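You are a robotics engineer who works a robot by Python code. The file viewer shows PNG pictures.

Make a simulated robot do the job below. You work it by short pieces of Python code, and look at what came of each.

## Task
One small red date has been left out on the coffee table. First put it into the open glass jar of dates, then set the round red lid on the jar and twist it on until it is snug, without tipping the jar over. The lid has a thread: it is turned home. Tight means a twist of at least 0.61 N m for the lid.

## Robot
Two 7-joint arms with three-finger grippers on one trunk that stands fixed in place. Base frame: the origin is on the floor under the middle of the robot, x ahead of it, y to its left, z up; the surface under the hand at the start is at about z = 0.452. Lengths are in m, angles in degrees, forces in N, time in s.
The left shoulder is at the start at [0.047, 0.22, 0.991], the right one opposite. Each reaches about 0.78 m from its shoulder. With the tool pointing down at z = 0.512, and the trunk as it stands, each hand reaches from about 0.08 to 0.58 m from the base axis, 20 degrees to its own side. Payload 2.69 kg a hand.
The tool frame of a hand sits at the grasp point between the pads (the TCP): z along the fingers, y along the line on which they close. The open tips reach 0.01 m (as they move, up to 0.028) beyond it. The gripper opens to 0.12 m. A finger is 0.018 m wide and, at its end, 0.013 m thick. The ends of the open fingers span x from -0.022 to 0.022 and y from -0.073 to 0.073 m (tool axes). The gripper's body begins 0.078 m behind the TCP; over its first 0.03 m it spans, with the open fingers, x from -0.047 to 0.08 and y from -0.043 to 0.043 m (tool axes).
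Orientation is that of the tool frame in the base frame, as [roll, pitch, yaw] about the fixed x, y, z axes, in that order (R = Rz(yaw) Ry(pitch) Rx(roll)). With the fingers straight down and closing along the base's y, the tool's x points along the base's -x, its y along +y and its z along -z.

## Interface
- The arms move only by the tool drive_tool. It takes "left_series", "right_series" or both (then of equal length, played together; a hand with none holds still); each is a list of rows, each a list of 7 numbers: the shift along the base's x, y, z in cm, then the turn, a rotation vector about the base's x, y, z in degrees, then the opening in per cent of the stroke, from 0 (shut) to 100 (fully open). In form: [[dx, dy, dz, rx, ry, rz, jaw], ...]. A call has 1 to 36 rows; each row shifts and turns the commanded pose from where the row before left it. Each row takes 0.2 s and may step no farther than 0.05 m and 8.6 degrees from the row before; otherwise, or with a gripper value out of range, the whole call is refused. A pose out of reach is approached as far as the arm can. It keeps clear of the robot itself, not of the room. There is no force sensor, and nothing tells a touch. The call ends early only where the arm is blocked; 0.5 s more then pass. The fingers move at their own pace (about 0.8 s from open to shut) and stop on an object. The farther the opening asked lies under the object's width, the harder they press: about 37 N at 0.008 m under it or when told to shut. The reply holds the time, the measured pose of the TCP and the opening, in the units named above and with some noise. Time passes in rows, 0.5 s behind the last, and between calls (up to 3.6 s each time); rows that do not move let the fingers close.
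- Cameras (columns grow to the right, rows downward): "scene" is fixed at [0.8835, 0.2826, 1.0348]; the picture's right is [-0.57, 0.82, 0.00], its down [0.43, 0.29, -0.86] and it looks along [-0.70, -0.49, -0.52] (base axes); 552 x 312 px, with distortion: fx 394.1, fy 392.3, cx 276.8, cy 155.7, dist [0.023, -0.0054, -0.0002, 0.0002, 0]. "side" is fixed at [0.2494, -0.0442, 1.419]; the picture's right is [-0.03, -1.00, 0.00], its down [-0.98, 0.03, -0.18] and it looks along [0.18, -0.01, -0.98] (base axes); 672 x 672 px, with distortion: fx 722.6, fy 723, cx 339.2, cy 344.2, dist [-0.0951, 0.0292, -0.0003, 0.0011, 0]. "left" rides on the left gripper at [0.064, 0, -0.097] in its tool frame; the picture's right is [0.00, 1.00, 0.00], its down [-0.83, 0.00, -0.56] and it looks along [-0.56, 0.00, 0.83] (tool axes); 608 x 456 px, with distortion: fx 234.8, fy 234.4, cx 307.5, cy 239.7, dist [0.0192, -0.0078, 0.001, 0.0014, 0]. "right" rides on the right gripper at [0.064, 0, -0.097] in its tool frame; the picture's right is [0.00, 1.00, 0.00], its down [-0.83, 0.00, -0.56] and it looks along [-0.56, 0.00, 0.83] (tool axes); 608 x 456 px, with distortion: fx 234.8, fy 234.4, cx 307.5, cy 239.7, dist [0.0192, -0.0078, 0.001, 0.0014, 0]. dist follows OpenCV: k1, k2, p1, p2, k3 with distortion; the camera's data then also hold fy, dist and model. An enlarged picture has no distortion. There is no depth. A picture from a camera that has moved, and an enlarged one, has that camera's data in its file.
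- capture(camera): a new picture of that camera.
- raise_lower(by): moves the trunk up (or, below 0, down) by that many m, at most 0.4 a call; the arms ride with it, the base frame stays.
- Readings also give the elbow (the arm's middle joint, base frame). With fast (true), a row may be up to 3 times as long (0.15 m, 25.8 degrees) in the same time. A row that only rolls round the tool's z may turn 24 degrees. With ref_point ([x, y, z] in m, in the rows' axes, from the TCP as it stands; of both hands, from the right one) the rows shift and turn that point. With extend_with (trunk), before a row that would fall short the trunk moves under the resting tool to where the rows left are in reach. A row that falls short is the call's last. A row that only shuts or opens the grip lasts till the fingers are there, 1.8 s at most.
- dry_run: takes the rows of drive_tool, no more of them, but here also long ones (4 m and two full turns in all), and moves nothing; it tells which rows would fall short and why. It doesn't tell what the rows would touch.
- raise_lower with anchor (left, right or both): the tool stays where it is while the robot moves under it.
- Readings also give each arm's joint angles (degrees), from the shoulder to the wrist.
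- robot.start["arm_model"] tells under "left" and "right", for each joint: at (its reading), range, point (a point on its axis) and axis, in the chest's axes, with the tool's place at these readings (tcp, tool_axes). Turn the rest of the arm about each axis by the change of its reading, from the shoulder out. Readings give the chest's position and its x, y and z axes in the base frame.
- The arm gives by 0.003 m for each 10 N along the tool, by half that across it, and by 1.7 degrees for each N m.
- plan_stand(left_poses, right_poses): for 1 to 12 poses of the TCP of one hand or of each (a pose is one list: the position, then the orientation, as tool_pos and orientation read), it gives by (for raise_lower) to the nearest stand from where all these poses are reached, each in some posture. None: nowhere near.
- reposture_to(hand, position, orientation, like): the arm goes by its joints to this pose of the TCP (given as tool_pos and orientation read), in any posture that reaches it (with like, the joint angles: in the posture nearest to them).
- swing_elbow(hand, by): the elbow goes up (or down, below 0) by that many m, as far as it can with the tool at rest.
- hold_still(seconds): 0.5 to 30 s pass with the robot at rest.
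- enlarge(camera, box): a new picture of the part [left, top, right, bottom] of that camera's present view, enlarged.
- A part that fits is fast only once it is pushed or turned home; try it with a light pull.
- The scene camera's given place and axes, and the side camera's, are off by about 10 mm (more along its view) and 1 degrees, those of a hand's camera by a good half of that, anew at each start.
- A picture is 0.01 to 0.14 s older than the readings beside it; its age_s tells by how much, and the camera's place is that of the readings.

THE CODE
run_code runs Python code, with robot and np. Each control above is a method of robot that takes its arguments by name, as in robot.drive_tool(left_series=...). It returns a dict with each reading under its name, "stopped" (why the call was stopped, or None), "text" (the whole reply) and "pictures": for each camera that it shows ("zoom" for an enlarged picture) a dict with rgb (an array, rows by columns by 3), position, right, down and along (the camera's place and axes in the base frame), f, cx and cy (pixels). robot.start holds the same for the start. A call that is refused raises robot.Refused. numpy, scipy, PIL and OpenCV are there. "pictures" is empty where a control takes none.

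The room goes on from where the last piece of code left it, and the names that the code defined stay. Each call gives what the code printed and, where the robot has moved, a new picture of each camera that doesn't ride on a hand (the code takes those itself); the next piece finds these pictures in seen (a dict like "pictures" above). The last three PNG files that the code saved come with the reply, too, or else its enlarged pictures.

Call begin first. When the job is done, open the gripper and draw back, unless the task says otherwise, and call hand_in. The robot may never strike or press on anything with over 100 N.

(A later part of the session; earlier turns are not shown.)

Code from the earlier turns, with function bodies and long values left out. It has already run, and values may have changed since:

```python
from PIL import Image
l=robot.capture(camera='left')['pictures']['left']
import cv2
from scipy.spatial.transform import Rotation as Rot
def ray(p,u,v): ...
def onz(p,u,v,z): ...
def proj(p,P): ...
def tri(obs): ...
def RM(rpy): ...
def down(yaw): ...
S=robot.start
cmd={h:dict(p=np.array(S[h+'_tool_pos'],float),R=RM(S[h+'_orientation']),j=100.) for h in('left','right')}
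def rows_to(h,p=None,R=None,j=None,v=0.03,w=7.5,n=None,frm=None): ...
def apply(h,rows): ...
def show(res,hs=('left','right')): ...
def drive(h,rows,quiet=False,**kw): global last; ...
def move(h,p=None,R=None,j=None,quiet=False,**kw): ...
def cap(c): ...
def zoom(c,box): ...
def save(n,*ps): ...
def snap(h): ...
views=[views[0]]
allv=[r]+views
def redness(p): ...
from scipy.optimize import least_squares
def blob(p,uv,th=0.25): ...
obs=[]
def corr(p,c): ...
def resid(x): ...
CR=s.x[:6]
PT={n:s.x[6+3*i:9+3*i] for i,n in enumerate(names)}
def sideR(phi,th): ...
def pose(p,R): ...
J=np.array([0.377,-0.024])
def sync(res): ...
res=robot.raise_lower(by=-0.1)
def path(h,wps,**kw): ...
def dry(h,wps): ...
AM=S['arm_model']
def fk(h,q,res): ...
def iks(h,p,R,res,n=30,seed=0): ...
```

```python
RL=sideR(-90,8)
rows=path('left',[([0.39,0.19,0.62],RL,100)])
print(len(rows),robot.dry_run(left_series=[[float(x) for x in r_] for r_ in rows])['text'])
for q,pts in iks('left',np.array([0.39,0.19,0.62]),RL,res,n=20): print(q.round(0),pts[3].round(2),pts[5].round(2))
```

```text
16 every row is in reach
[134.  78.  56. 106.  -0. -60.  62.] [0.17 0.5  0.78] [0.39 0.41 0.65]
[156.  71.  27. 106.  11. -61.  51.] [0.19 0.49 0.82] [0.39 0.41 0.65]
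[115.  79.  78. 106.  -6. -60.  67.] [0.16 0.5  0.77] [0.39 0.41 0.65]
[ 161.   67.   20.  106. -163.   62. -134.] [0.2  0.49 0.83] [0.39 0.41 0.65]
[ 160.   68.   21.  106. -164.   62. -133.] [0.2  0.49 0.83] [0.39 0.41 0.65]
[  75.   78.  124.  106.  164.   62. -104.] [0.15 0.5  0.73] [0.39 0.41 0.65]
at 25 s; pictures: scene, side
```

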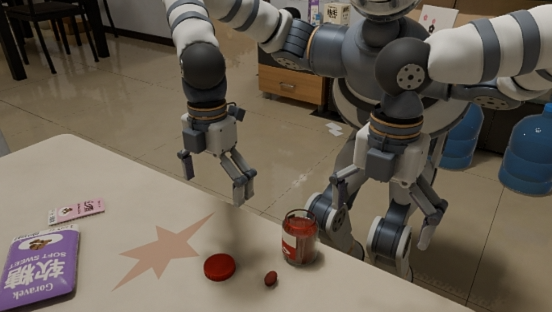

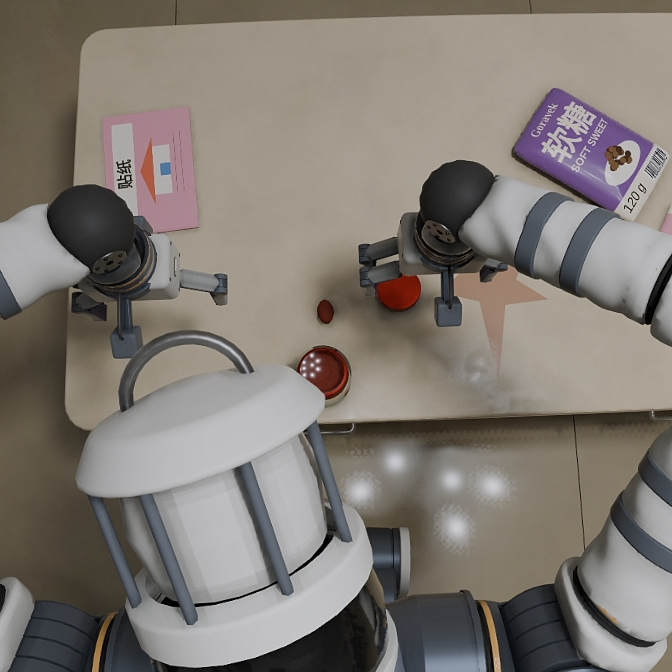

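```python
rows=path('left',[([0.39,0.15,0.61],RL,100)])
t=robot.dry_run(left_series=[[float(x) for x in r_] for r_ in rows])['text']; print(t)
if t.startswith('every'):
    res=drive('left',rows); print(res['left_elbow'])
    lv=[l,cap('left')]; save('a',lv[-1])
```

```text
every row is in reach
left [0.3883 0.1509 0.6078] [179.5, -82.2, -89.5] w 0.12 err mm [-1.7  0.9 -2.2] deg [-0.2   0.07  0.  ] q [122.5, 74.5, 66.5, 109.3, -0.8, -52.6, 61.0]
[0.1877, 0.4936, 0.7679]
at 28 s; pictures: scene, side, a.png
```

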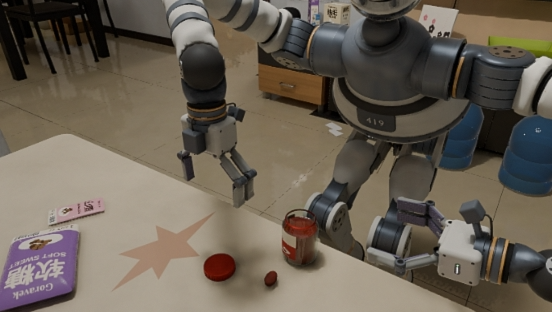

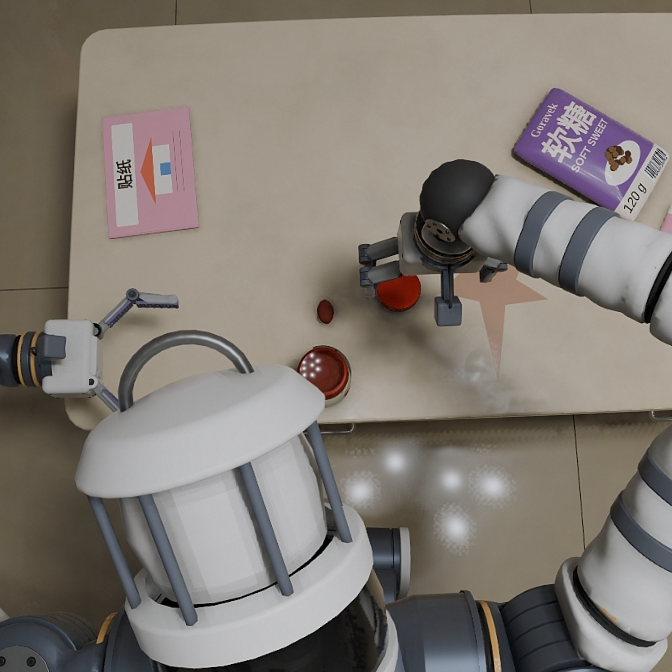

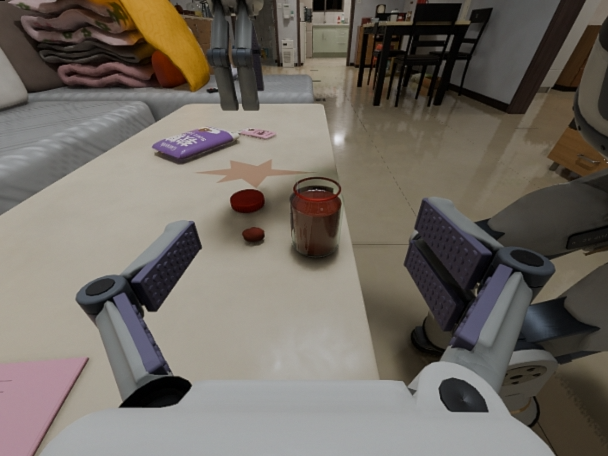

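```python
move('left',[0.385,0.13,0.54],RL)
lv.append(cap('left'))
D=PT['date']
rows=path('right',[([0.48,-0.10,0.63],down(90),100),([D[0],D[1],0.60],down(182),100)])
t=robot.dry_run(right_series=[[float(x) for x in r_] for r_ in rows])['text']; print(t)
if t.startswith('every'):
    drive('right',rows)
    p=cap('right'); views.append(p); lv.append(cap('left')); save('a',p,lv[-1])
    zj=zoom('left',[260,110,390,260]); save('b',zj)
```

```text
left [0.3841 0.1304 0.5389] [-180.0, -82.3, -90.2] w 0.12 err mm [-0.9  0.4 -1.1] deg [-0.3  0.  -0.2] q [112.0, 66.2, 65.3, 102.7, 4.9, -50.7, 47.0]
every row is in reach
right [ 0.4704 -0.027   0.6002] [179.9, -0.2, 2.0] w 0.12 err mm [-0.2  1.8  0.2] deg [-0.09 -0.2  -0.  ] q [145.6, 15.9, 76.4, 92.1, -75.4, -80.5, -108.8]
at 35 s; pictures: scene, side, a.png, b.png
```

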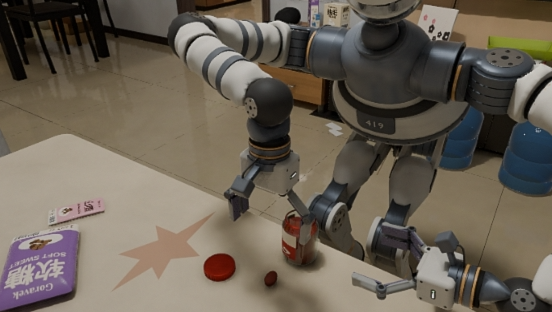

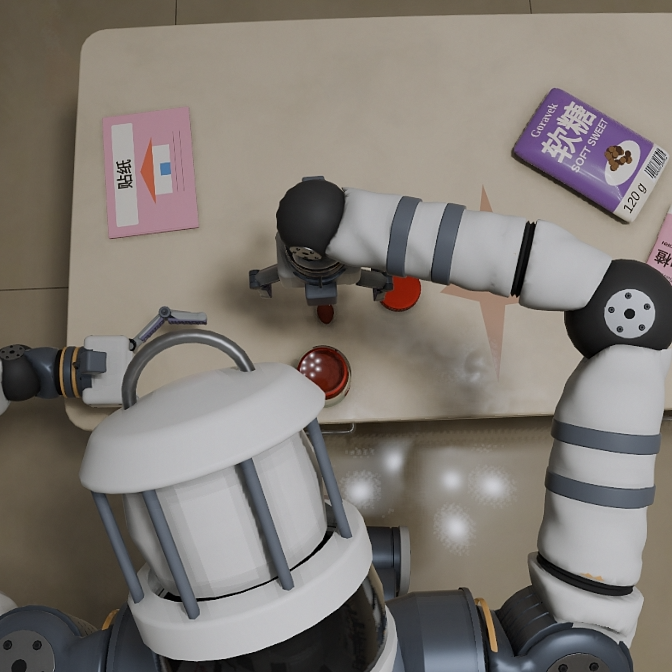

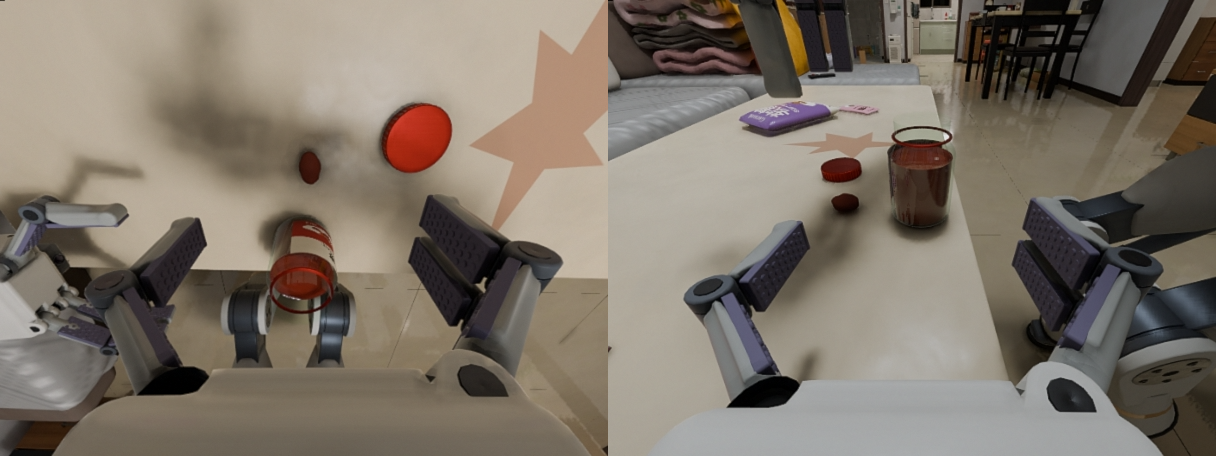

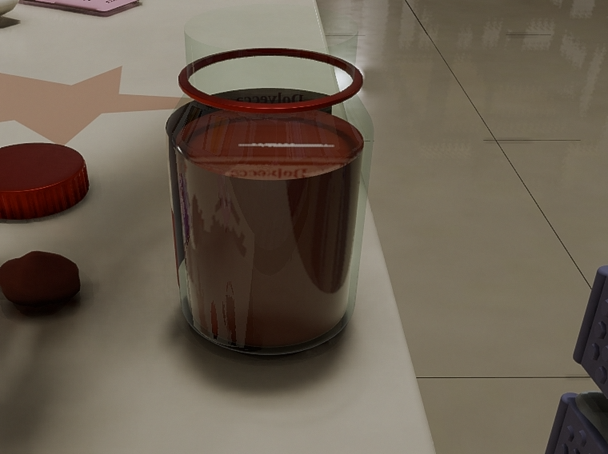

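```python
zl=zoom('left',[170,115,310,220]); save('a',zl)
zr1=zoom('right',[370,90,490,180]); zr2=zoom('right',[230,205,380,318]); save('b',zr1,zr2)
def enh(p,g=3):
    a=p['rgb'].astype(float); gr=a[...,1]/(a[...,0]+1); return np.clip((gr-0.85)*255*g+60,0,255).astype(np.uint8)
Image.fromarray(np.hstack([enh(zj,6)[:454],enh(zr2,6)[:454]])).save('c.png')
for z in(zj,zl,zr1,zr2): print(z['f'],z['cx'],z['cy'],z['rgb'].shape)
```

```text
712.0 251.4 392.5 (454, 608, 3)
1018.6 596.0 540.1 (454, 608, 3)
1188.2 -309.2 754.3 (454, 608, 3)
944.2 314.5 139.8 (454, 608, 3)
at 35 s; pictures: a.png, b.png, c.png
```

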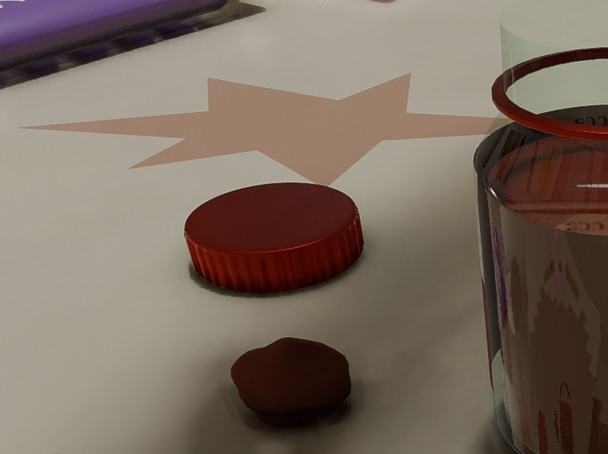

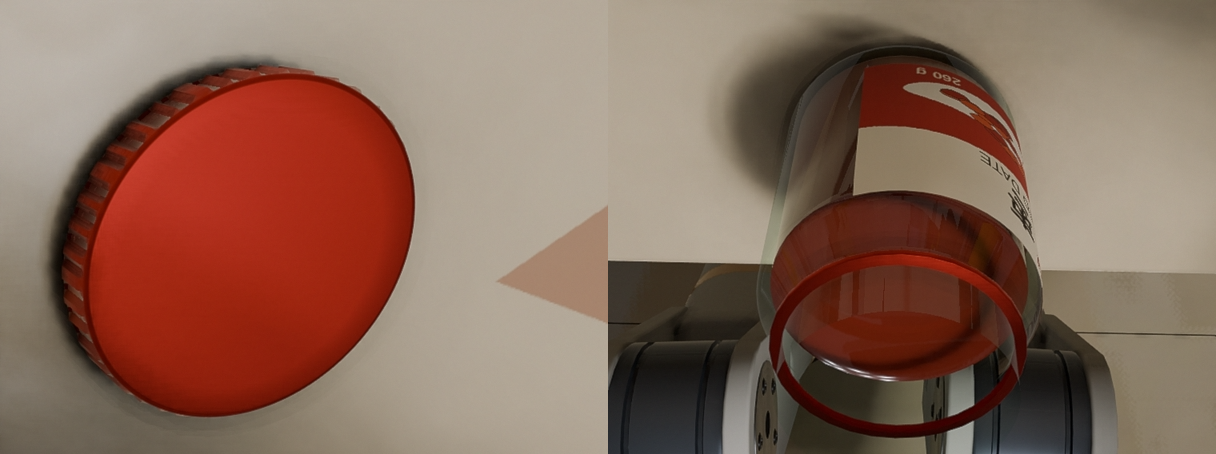

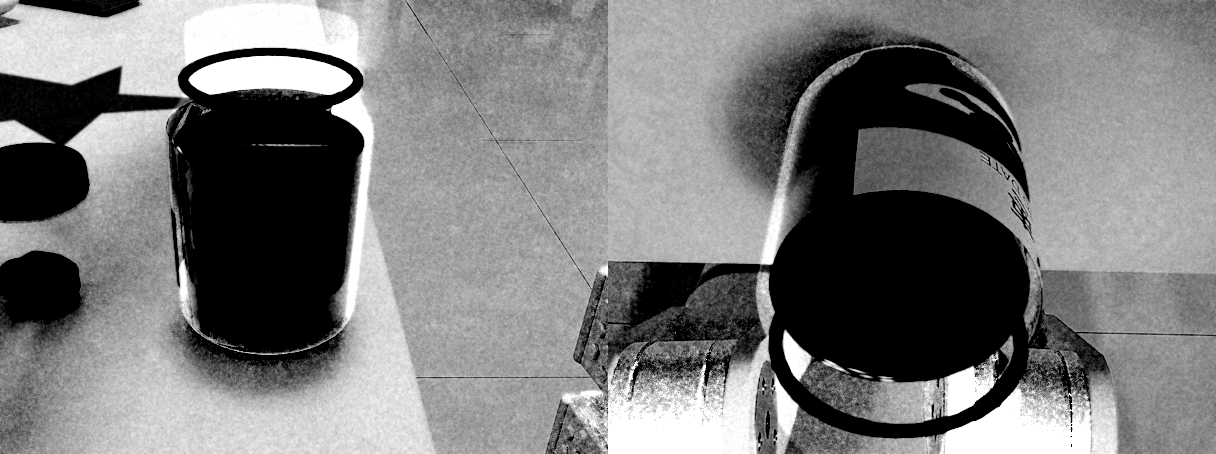

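```python
def circ(c,r_,n=180):
    t=np.linspace(0,2*np.pi,n,endpoint=False); return np.stack([c[0]+r_*np.cos(t),c[1]+r_*np.sin(t),np.full(n,c[2])],1)
def cdist(p,c,r_,uvs):
    Q=proj(p,circ(c,r_,120)); Q2=np.roll(Q,-1,0); d=Q2-Q; out=[]
    for uv in np.array(uvs,float):
        t=np.clip(((uv-Q)*d).sum(1)/(d*d).sum(1),0,1); e=uv-(Q+t[:,None]*d); k=np.argmin((e*e).sum(1))
        out.append((d[k,0]*e[k,1]-d[k,1]*e[k,0])/np.linalg.norm(d[k]))
    return np.array(out)
lid_r1=[(290,74),(360,92),(400,137),(414,195),(398,270),(340,357),(270,406),(210,416),(140,400),(95,345),(85,285),(100,215),(145,148),(215,93)]
lid_l=[(184,232),(210,205),(250,188),(290,183),(330,188),(357,208),(340,232),(300,247),(250,254),(205,249)]
lidb_l=[(200,278),(250,292),(300,287),(345,269)]
ring_l=[(178,80),(205,58),(270,48),(340,58),(364,80),(335,104),(270,112),(200,102)]
ring_r=[(u-608,v) for u,v in[(769,345),(790,290),(830,264),(890,251),(960,265),(1010,300),(1027,350),(1005,402),(960,428),(900,438),(840,428),(790,398)]]
ring_r0=[(243,215),(258,155),(300,105),(350,82),(395,100),(409,155),(390,220),(345,268),(305,282),(262,262)]
zr0=z  # placeholder
pobs=[('right',allv[i],k,uv,(0.5 if k=='date' else (1.5 if k in 'AE' else 0.9))) for i,k,uv in obs if k!='lid']
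pobs+=[('right',views[5],'date',blob(views[5],(310,167)),0.5),('right',zr1,'C',np.array([496,282.]),1.5),('right',views[5],'D',np.array([540,29.]),0.9),('right',views[5],'A',np.array([495,232.]),2)]
for k,uv in dict(E=(19,127),D=(127,169),F=(208,78),B=(411,72),C=(327,186),date=(291,379)).items(): pobs.append(('left',zl,k,np.array(uv,float),3 if k in('E','date') else 1.5))
pobs+=[('left',l,'date',blob(l,(221,140)),0.5),('left',lv[1],'date',blob(lv[1],(253,234)),0.8)]
for k,uv in dict(A=(84,80),B=(76,145),C=(150,151),D=(155,191),E=(145,217),F=(102,190)).items(): pobs.append(('left',l,k,np.array(uv,float),1.5))
nm=['date','A','B','C','D','E','F']
def unpack(x):
    return dict(right=x[:6],left=x[6:12]),{n:x[12+3*i:15+3*i] for i,n in enumerate(nm)},x[33],x[34:38],x[38:42]
def resid2(x):
    C,P,zt,L,G=unpack(x); out=[]
    for h,p,k,uv,sg in pobs: out+=list((proj(corr(p,C[h]),P[k])[0]-uv)/sg)
    out+=list(cdist(corr(zr1,C['right']),L[:3],L[3],lid_r1)/3)
    out+=list(cdist(corr(zl,C['left']),L[:3],L[3],lid_l)/3)
    out+=list(cdist(corr(zl,C['left']),[L[0],L[1],zt],L[3]+0.0005,lidb_l)/3)
    out+=list(cdist(corr(zj,C['left']),G[:3],G[3],ring_l)/3)
    out+=list(cdist(corr(zr2,C['right']),G[:3],G[3],ring_r)/3)
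    for i,p in enumerate(allv): # lid silhouettes' centroids
        q=corr(p,C['right']); Q=np.vstack([proj(q,circ(L[:3],L[3],40)),proj(q,circ([L[0],L[1],zt],L[3],40))]).astype(np.float32)
        M=cv2.moments(cv2.convexHull(Q)); out+=list((np.array([M['m10'],M['m01']])/M['m00']-lidc[i])/0.7)
    for h in C: out+=list(C[h][:3]/0.004)+list(C[h][3:]/np.radians(0.5))
    for k in 'ABCDEF': out.append((P[k][2]-zt)/0.0002)
    out.append((zt-0.452)/0.001)
    return np.array(out)
lidc=[uv for i,k,uv in obs if k=='lid']
x0=np.r_[CR,np.zeros(6),np.concatenate([PT[n] for n in nm]),0.452,0.5,-0.129,0.468,0.03,0.375,-0.023,0.54,0.03]
s=least_squares(resid2,x0,x_scale=0.001,diff_step=None,jac=lambda x:np.stack([(resid2(x+e*2e-5)-resid2(x-e*2e-5))/4e-5 for e in np.eye(len(x))],1),max_nfev=15)
CAL,P,zt,L,G=unpack(s.x)
for h in CAL: print(h,CAL[h][:3],np.degrees(CAL[h][3:]))
print(P,zt,'lid',L,'ring',G,'rms',np.sqrt(np.mean(s.fun**2)))
sd=np.sqrt(np.diag(np.linalg.inv(s.jac.T@s.jac))); print(sd[:15],sd[33:])
def overlay(p,h,circs=(),pts=(),sc=1):
    q=corr(p,CAL[h]) if h in CAL else p; im=np.ascontiguousarray(p['rgb'].copy())
    if sc!=1: im=cv2.resize(im,None,fx=sc,fy=sc,interpolation=cv2.INTER_CUBIC)
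    for c,r_ in circs:
        for u,v in proj(q,circ(c,r_,72)): 
            if abs(u)<5000 and abs(v)<5000: cv2.circle(im,(int(round((u+.5)*sc-.5)),int(round((v+.5)*sc-.5))),1,(0,255,0),-1)
    for P_ in pts:
        u,v=proj(q,P_)[0]; cv2.drawMarker(im,(int(round((u+.5)*sc-.5)),int(round((v+.5)*sc-.5))),(0,255,255),cv2.MARKER_CROSS,9,1)
    return im
cs=[(G[:3],G[3]),([G[0],G[1],G[2]+0.016],0.028),([G[0],G[1],zt],0.034),([G[0],G[1],0.523],0.035),(L[:3],L[3])]
save('a',overlay(zj,'left',cs),overlay(zr2,'right',cs)); save('b',overlay(views[0],'right',cs,[P['date']]),overlay(views[1],'right',cs,[P['date']]))
```

```text
right [-0.0017 -0.0016 -0.0049] [0.4716 0.1142 0.4195]
left [ 0.0012 -0.0023 -0.0046] [ 0.074  -0.2307 -0.1244]
{'date': array([ 0.4715, -0.0289,  0.4591]), 'A': array([ 0.3703, -0.2609,  0.4494]), 'B': array([ 0.4807, -0.3365,  0.4494]), 'C': array([ 0.4952, -0.1874,  0.4495]), 'D': array([ 0.5843, -0.2083,  0.4495]), 'E': array([ 0.6524, -0.259 ,  0.4495]), 'F': array([ 0.5848, -0.3302,  0.4494])} 0.4494675681497184 lid [ 0.5005 -0.1296  0.463   0.0299] ring [ 0.3768 -0.0235  0.5403  0.0307] rms 1.032212691562311
[0.0006 0.0007 0.0009 0.0021 0.0021 0.0021 0.001  0.0013 0.0018 0.0025
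 0.0027 0.0035 0.0003 0.0003 0.0009] [0.0006 0.0003 0.0003 0.0008 0.0002 0.0007 0.0005 0.001  0.0003]
at 35 s; pictures: a.png, b.png
```

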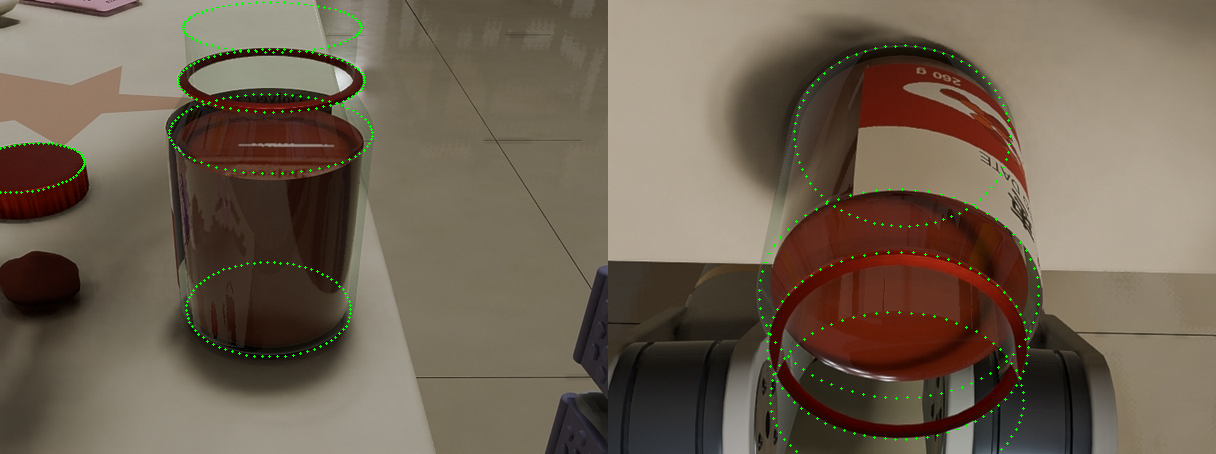

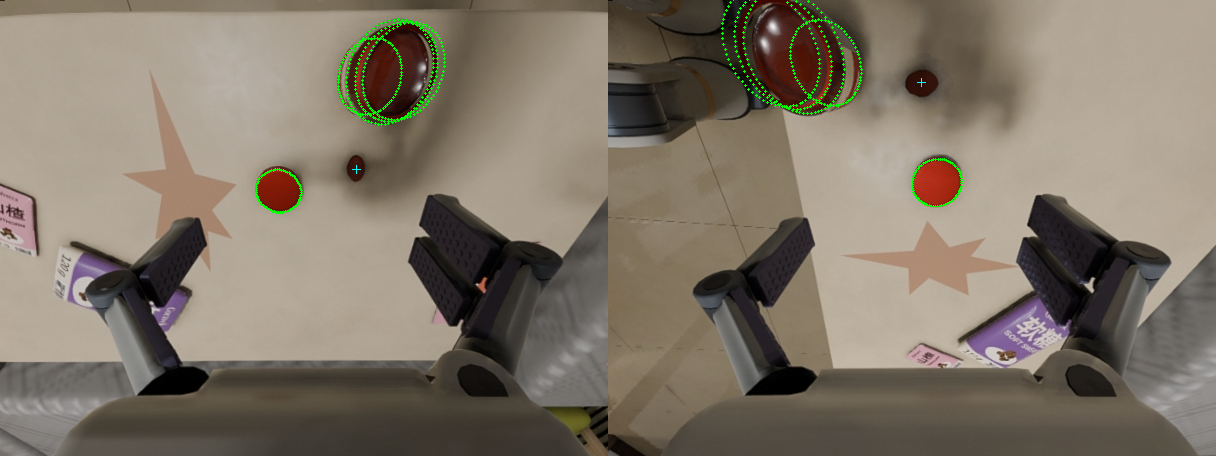

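```python
D=P['date']
move('right',[D[0],D[1],0.535],down(181),j=40)
tips={}
for j in(60,50,40,20):
    res=drive('right',[[0,0,0,0,0,0,j]]*2)
    tips[j]=(res,cap('right'),zoom('left',[150,70,310,230]))
save('a',tips[60][2],tips[50][2]); save('b',tips[40][2],tips[20][2]); save('c',tips[50][1],tips[20][1])
```

```text
right [ 0.4723 -0.0277  0.5347] [180.0, -0.5, 0.9] w 0.0479 err mm [ 0.8  1.2 -0.3] deg [ 0.01 -0.5  -0.1 ] q [138.6, 15.1, 72.0, 92.1, -82.2, -74.1, -106.2]
right [ 0.4723 -0.0277  0.5347] [180.0, -0.5, 0.9] w 0.0715 err mm [ 0.8  1.2 -0.3] deg [ 0.01 -0.5  -0.1 ] q [138.6, 15.1, 72.0, 92.1, -82.2, -74.0, -106.2]
right [ 0.4723 -0.0276  0.5347] [180.0, -0.5, 0.9] w 0.0595 err mm [ 0.8  1.3 -0.3] deg [ 0.01 -0.5  -0.1 ] q [138.6, 15.1, 72.0, 92.1, -82.2, -74.0, -106.2]
right [ 0.4723 -0.0277  0.5347] [180.0, -0.5, 0.9] w 0.0475 err mm [ 0.8  1.2 -0.3] deg [ 0.01 -0.5  -0.1 ] q [138.6, 15.1, 72.0, 92.1, -82.2, -74.0, -106.2]
right [ 0.4723 -0.0277  0.5347] [180.0, -0.5, 0.9] w 0.0238 err mm [ 0.8  1.2 -0.3] deg [ 0.01 -0.5  -0.1 ] q [138.6, 15.1, 72.0, 92.1, -82.2, -74.0, -106.2]
at 41 s; pictures: scene, side, a.png, b.png, c.png
```

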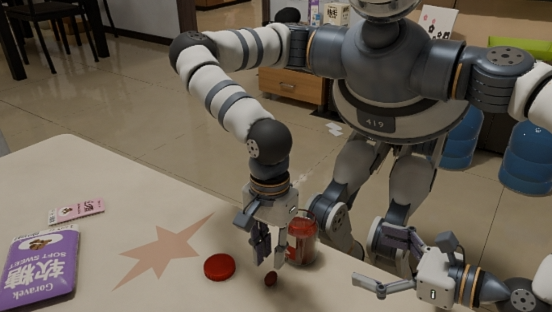

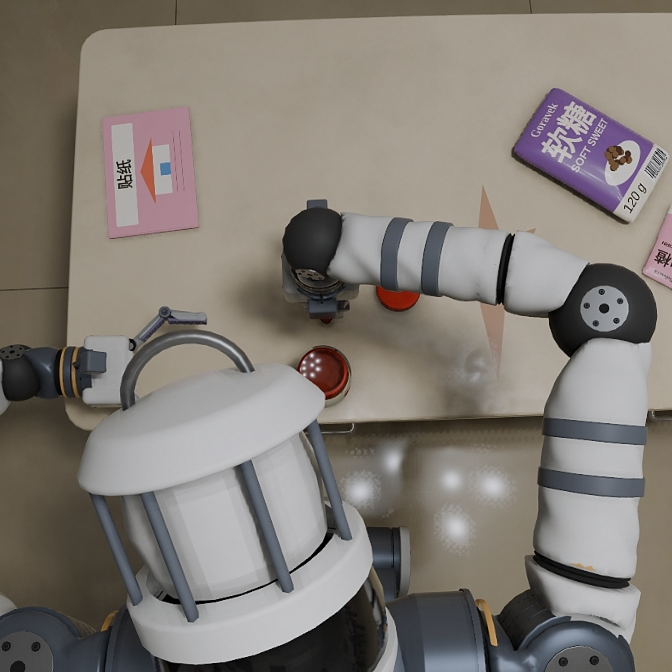

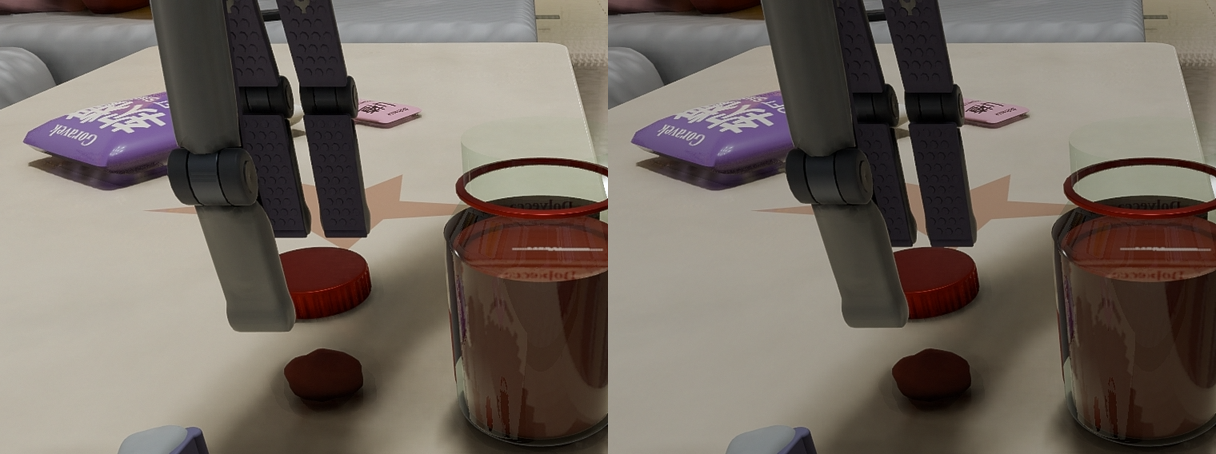

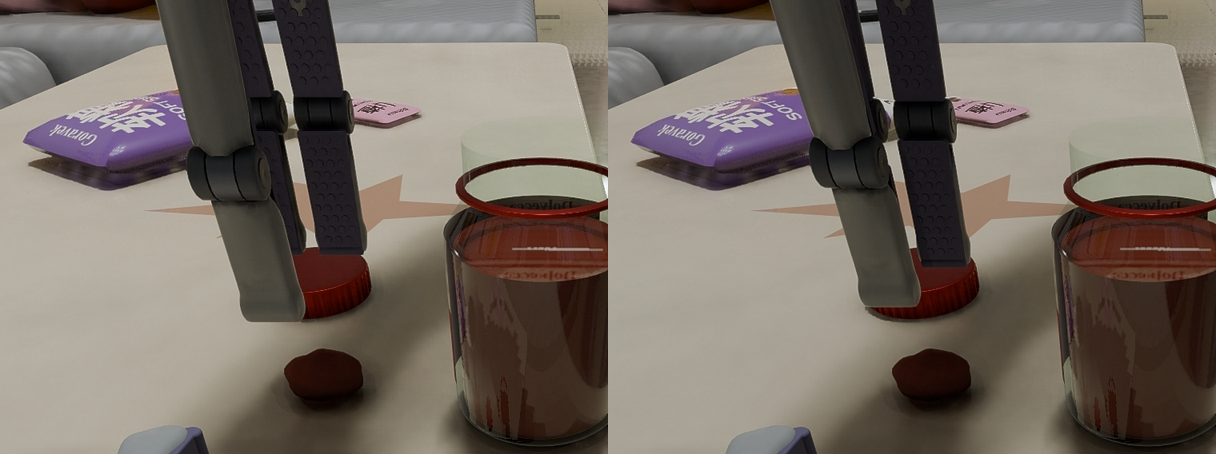

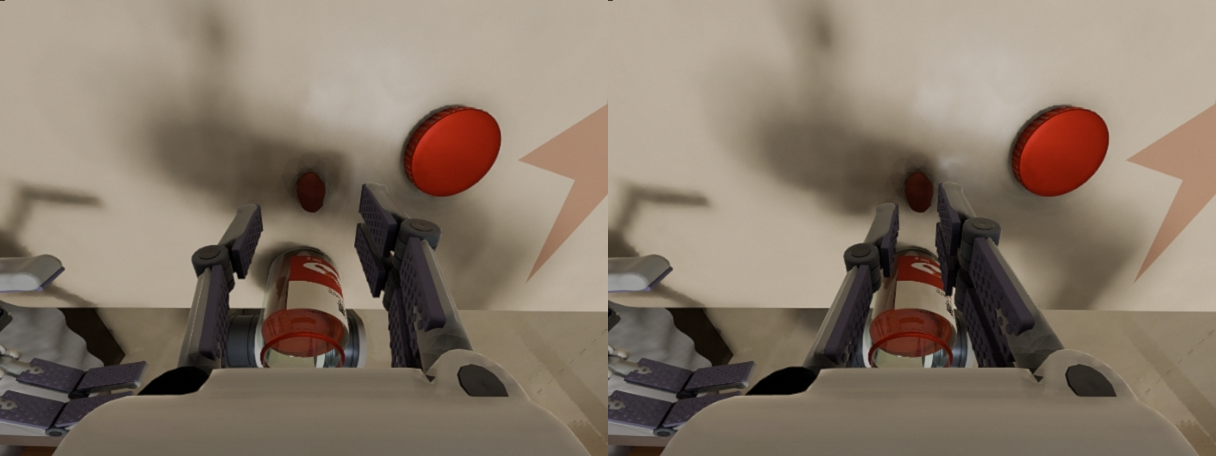

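```python
def tool(res,h): return np.array(res[h+'_tool_pos']),RM(res[h+'_orientation'])
def on_toolplane(p,h,uv,res,hh,ax,val):
    o,d=ray(corr(p,CAL[h]),*uv); t,R=tool(res,hh); o=R.inv().apply(o-t); d=R.inv().apply(d)
    return o+d*(val-o[ax])/d[ax]
for j,uvs in {60:[(274,237),(308,237),(326,237),(362,237)],50:[(303,247),(323,247),(361,247)],40:[(321,254),(362,254)],20:[(314,266),(357,266)]}.items():
    res=tips[j][0]; w=res['right_width']
    print(j,[on_toolplane(tips[j][2],'left',uv,res,'right',1,w/2).round(4).tolist() for uv in uvs])
res=tips[50][0]
print(on_toolplane(tips[50][1],'right',(363,185),res,'right',0,0.022),on_toolplane(tips[50][1],'right',(260,205),res,'right',0,0.009))
res=tips[20][0]
print(on_toolplane(tips[20][1],'right',(941-608,182),res,'right',0,0.022),on_toolplane(tips[20][1],'right',(897-608,203),res,'right',0,0.009))
print(proj(corr(tips[20][1],CAL['right']),D), blob(tips[20][1],(311,191)))
```

```text
60 [[0.0179, 0.0358, 0.028], [0.0034, 0.0358, 0.028], [-0.0044, 0.0358, 0.028], [-0.0198, 0.0358, 0.028]]
50 [[0.0044, 0.0298, 0.0299], [-0.004, 0.0298, 0.0299], [-0.0201, 0.0298, 0.0299]]
40 [[-0.0043, 0.0237, 0.0305], [-0.0214, 0.0237, 0.0305]]
20 [[-0.004, 0.0119, 0.0305], [-0.0214, 0.0119, 0.0305]]
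[0.022  0.0287 0.0249] [ 0.009  -0.0301  0.0275]
[0.022  0.0126 0.03  ] [ 0.009  -0.0131  0.0302]
[[311.2554 191.1589]] [310.3322 191.3497]
at 41 s; pictures: none, as the robot has not moved
```

```python
drive('right',[[0,0,0,0,0,0,40]],quiet=True)
move('right',[D[0]-0.0005,D[1]-0.001,0.495],v=0.015)
move('right',[D[0]-0.0005,D[1]-0.001,0.4835],v=0.006)
save('a',cap('right'),zoom('left',[180,130,310,230]))
```

```text
right [ 0.4711 -0.0274  0.4946] [180.0, -0.4, 0.9] w 0.0475 err mm [ 0.1  2.5 -0.4] deg [ 0.01 -0.4  -0.1 ] q [135.1, 14.0, 68.6, 90.8, -85.2, -69.7, -105.9]
right [ 0.4713 -0.0276  0.4834] [180.0, -0.4, 0.9] w 0.0475 err mm [ 0.3  2.3 -0.1] deg [ 0.01 -0.4  -0.1 ] q [134.1, 13.6, 67.6, 90.1, -86.0, -68.5, -105.9]
at 43 s; pictures: scene, side, a.png
```

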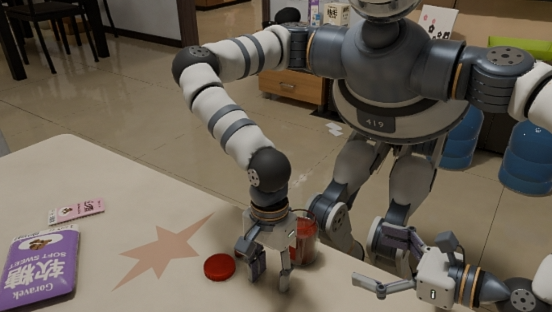

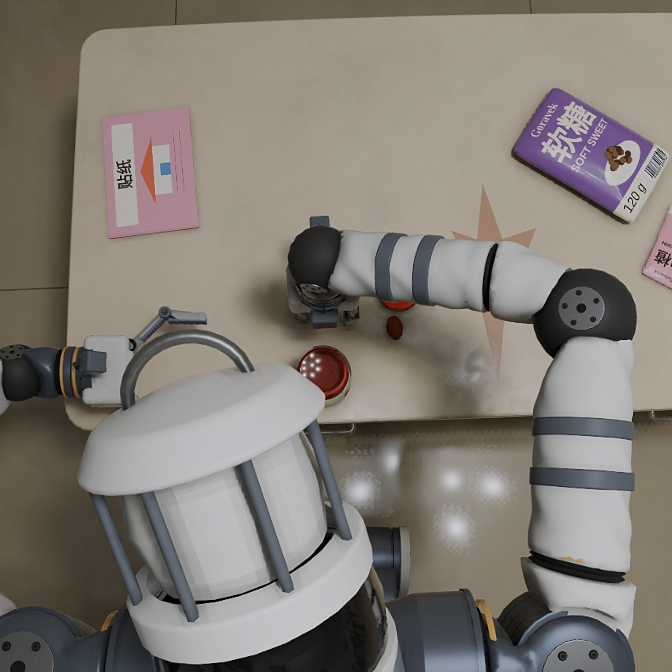

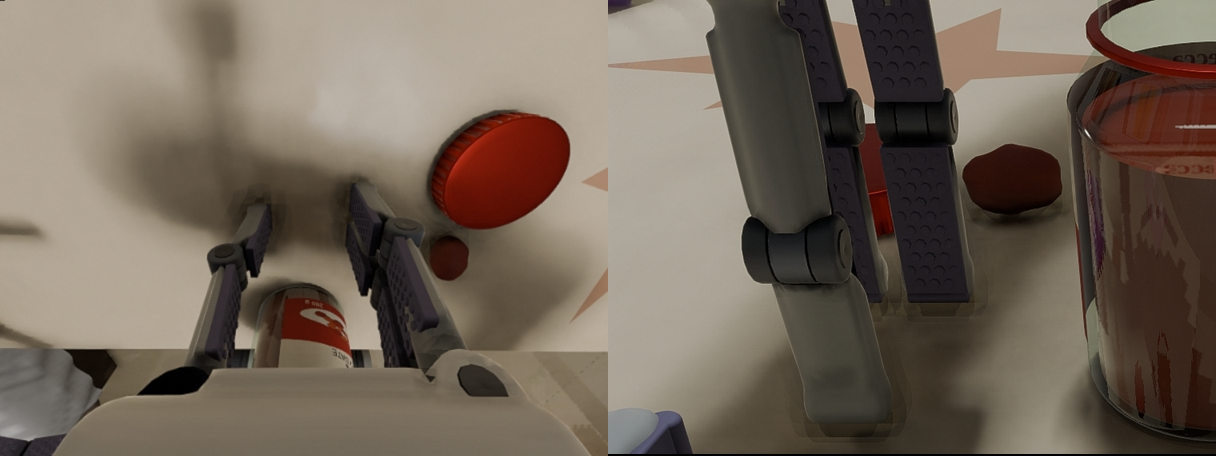

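```python
s1=zoom('side',[340,250,450,360])
move('right',[D[0],D[1],0.60],v=0.03)
s2=zoom('side',[340,250,450,360])
p=cap('right'); pl=cap('left')
save('a',p,pl); save('b',s1,s2)
```

```text
right [ 0.4718 -0.0278  0.5996] [-179.9, -0.5, 0.9] w 0.0475 err mm [ 0.3  1.1 -0.4] deg [ 0.11 -0.5  -0.1 ] q [147.3, 16.1, 75.7, 92.8, -74.4, -79.9, -107.6]
at 45 s; pictures: scene, side, a.png, b.png
```

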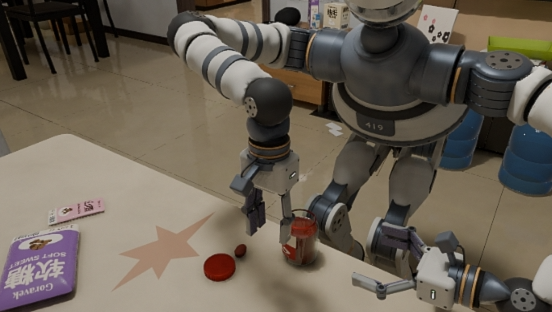

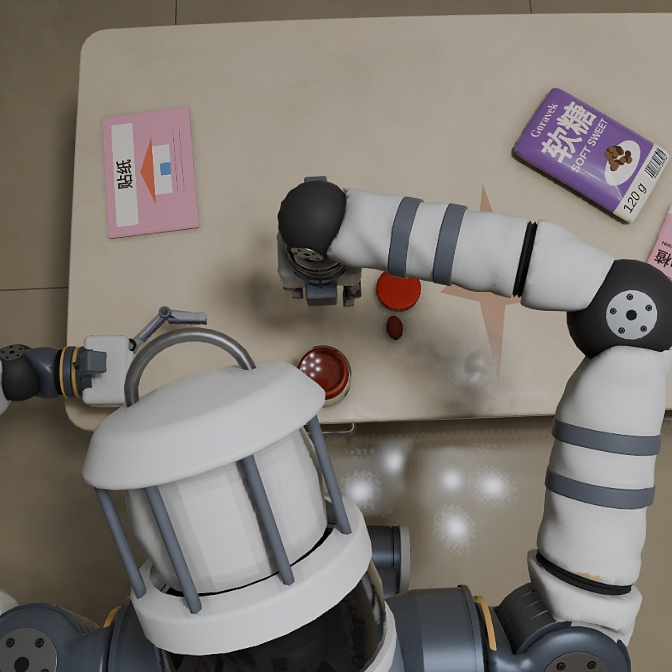

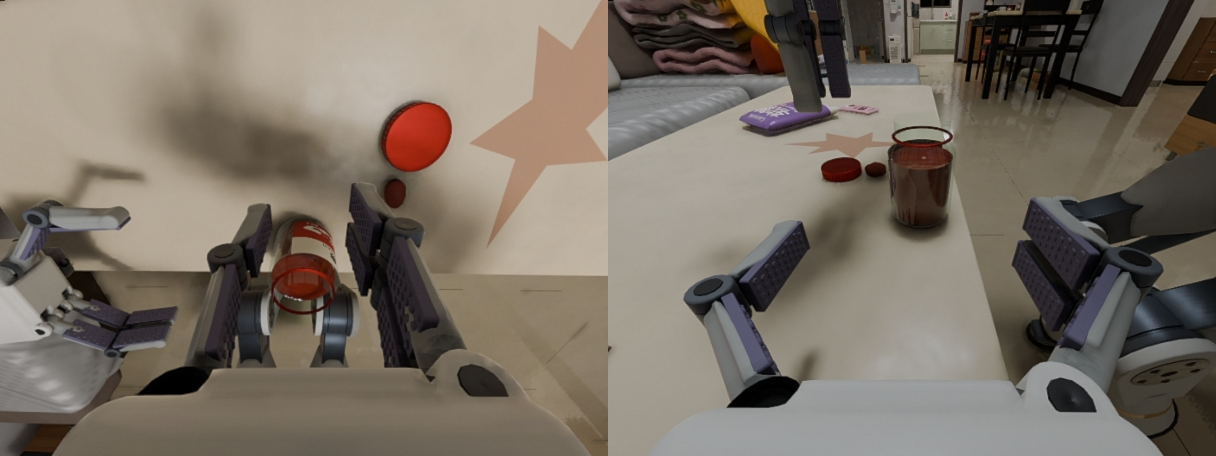

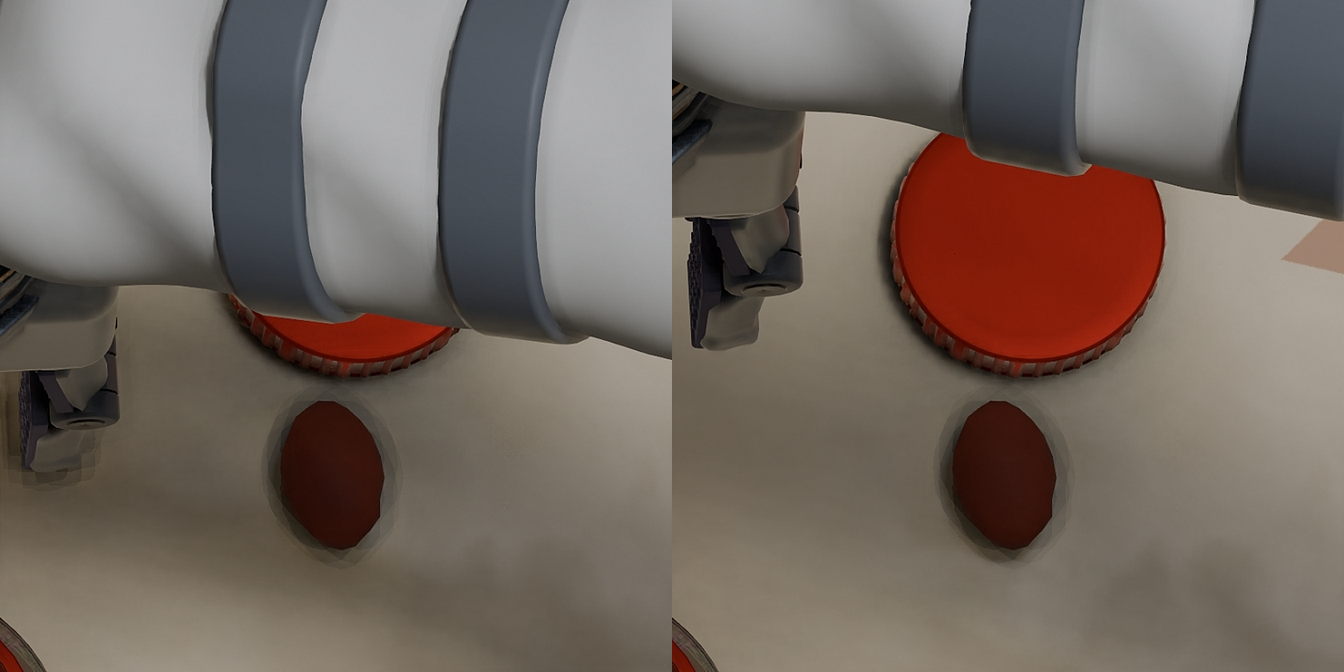

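```python
D2,e=tri([(corr(p,CAL['right']),*blob(p,(395,193))),(corr(pl,CAL['left']),875-608,169.5)]); print(D2,e)
rows=path('right',[([0.46,-0.11,0.61],down(95),40),([D2[0],D2[1],0.58],down(5),40),([D2[0],D2[1],0.53],down(5),40)])
t=robot.dry_run(right_series=[[float(x) for x in r_] for r_ in rows])['text']; print(t)
if t.startswith('every'):
    res=drive('right',rows)
    p=cap('right'); z=zoom('right',[220,110,400,260]); save('a',p,overlay(z,'right',[(L[:3],L[3])],[D2]))
```

```text
[ 0.4462 -0.1204  0.46  ] [0.0004, 0.0004]
every row is in reach
right [ 0.4443 -0.1201  0.5289] [-180.0, -0.3, -175.0] w 0.0475 err mm [-1.9  0.3 -1.1] deg [-0.03  0.3   0.  ] q [151.0, 27.2, 53.7, 107.7, -77.6, -60.5, 66.1]
at 50 s; pictures: scene, side, a.png
```

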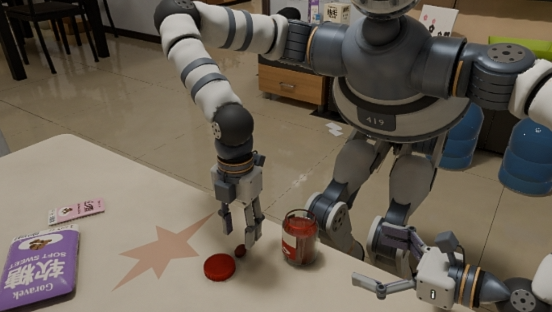

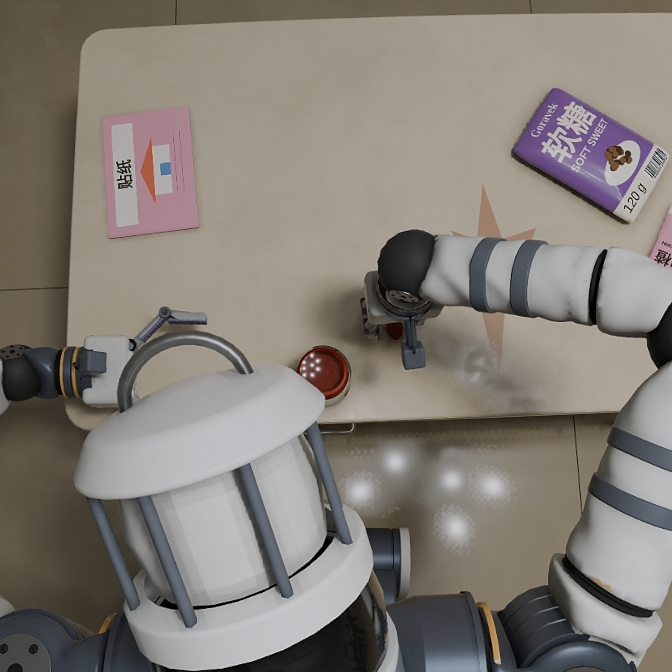

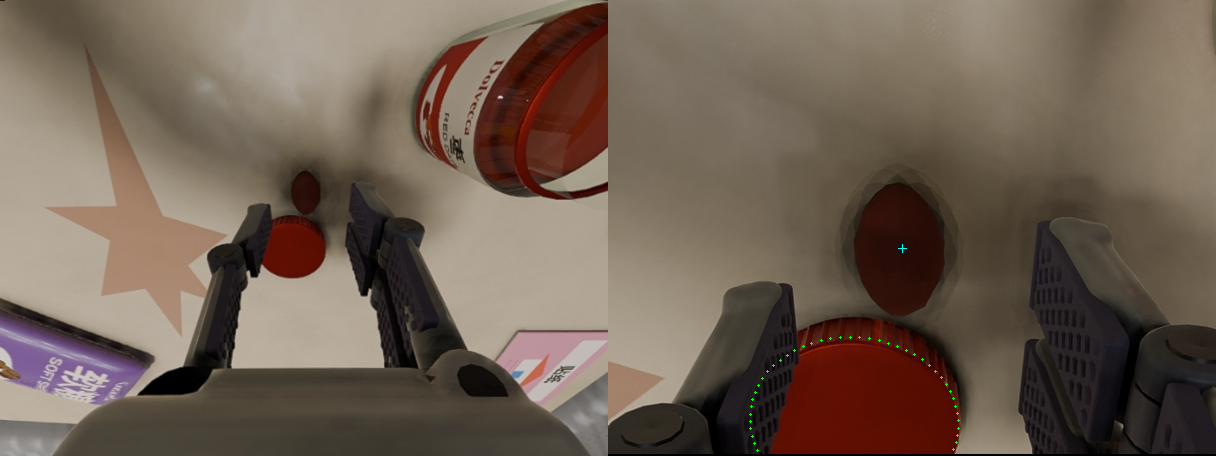

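```python
tg=np.array([D2[0]+0.0012,D2[1]-0.0008,0.4835])
move('right',tg+[0,0,0.015],v=0.012)
p1=cap('right')
res=move('right',tg,v=0.006)
z=zoom('right',[220,130,400,280]); save('a',p1,z)
```

```text
right [ 0.4445 -0.1199  0.4977] [-180.0, -0.3, -175.0] w 0.0475 err mm [-2.9  1.3 -0.8] deg [-0.03  0.3   0.  ] q [147.5, 25.7, 51.1, 106.2, -80.8, -56.8, 67.1]
right [ 0.4466 -0.1192  0.482 ] [-180.0, -0.3, -175.0] w 0.0475 err mm [-0.8  2.  -1.5] deg [-0.03  0.3   0.  ] q [145.9, 24.8, 50.1, 105.2, -82.1, -55.2, 67.5]
at 52 s; pictures: scene, side, a.png
```

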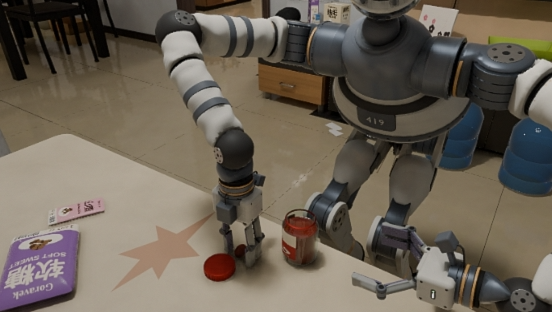

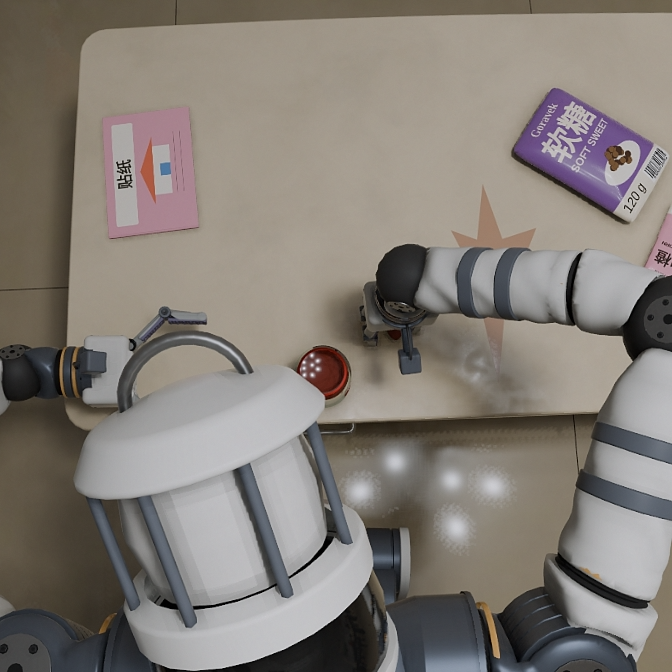

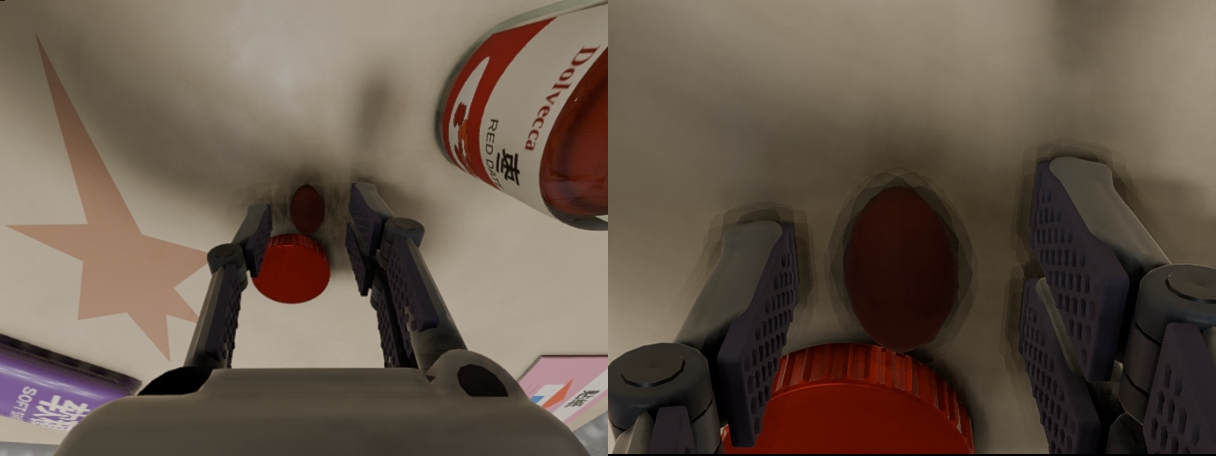

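```python
drive('right',[[0,-0.1,0,0,0,0,32],[0,0,0,0,0,0,26],[0,0,0,0,0,0,21],[0,0,0,0,0,0,17.5],[0,0,0,0,0,0,14.5],[0,0,0,0,0,0,14.5],[0,0,0,0,0,0,14.5]])
z1_=zoom('right',[220,130,400,280])
res=move('right',cmd['right']['p']+[0,0,0.04],v=0.01)
z2_=zoom('right',[220,130,400,280]); save('a',z1_,z2_); save('b',zoom('left',[200,100,350,230]))
```

```text
right [ 0.4466 -0.1206  0.4828] [-180.0, -0.2, -175.0] w 0.0221 err mm [-0.8  1.6 -0.7] deg [-0.02  0.2   0.  ] q [146.0, 25.0, 49.9, 105.3, -82.2, -55.1, 67.4]
right [ 0.4469 -0.1217  0.5221] [-180.0, -0.2, -175.0] w 0.0221 err mm [-0.5  0.5 -1.4] deg [-0.02  0.2   0.  ] q [151.4, 27.2, 52.9, 107.7, -77.6, -59.7, 65.8]
at 56 s; pictures: scene, side, a.png, b.png
```

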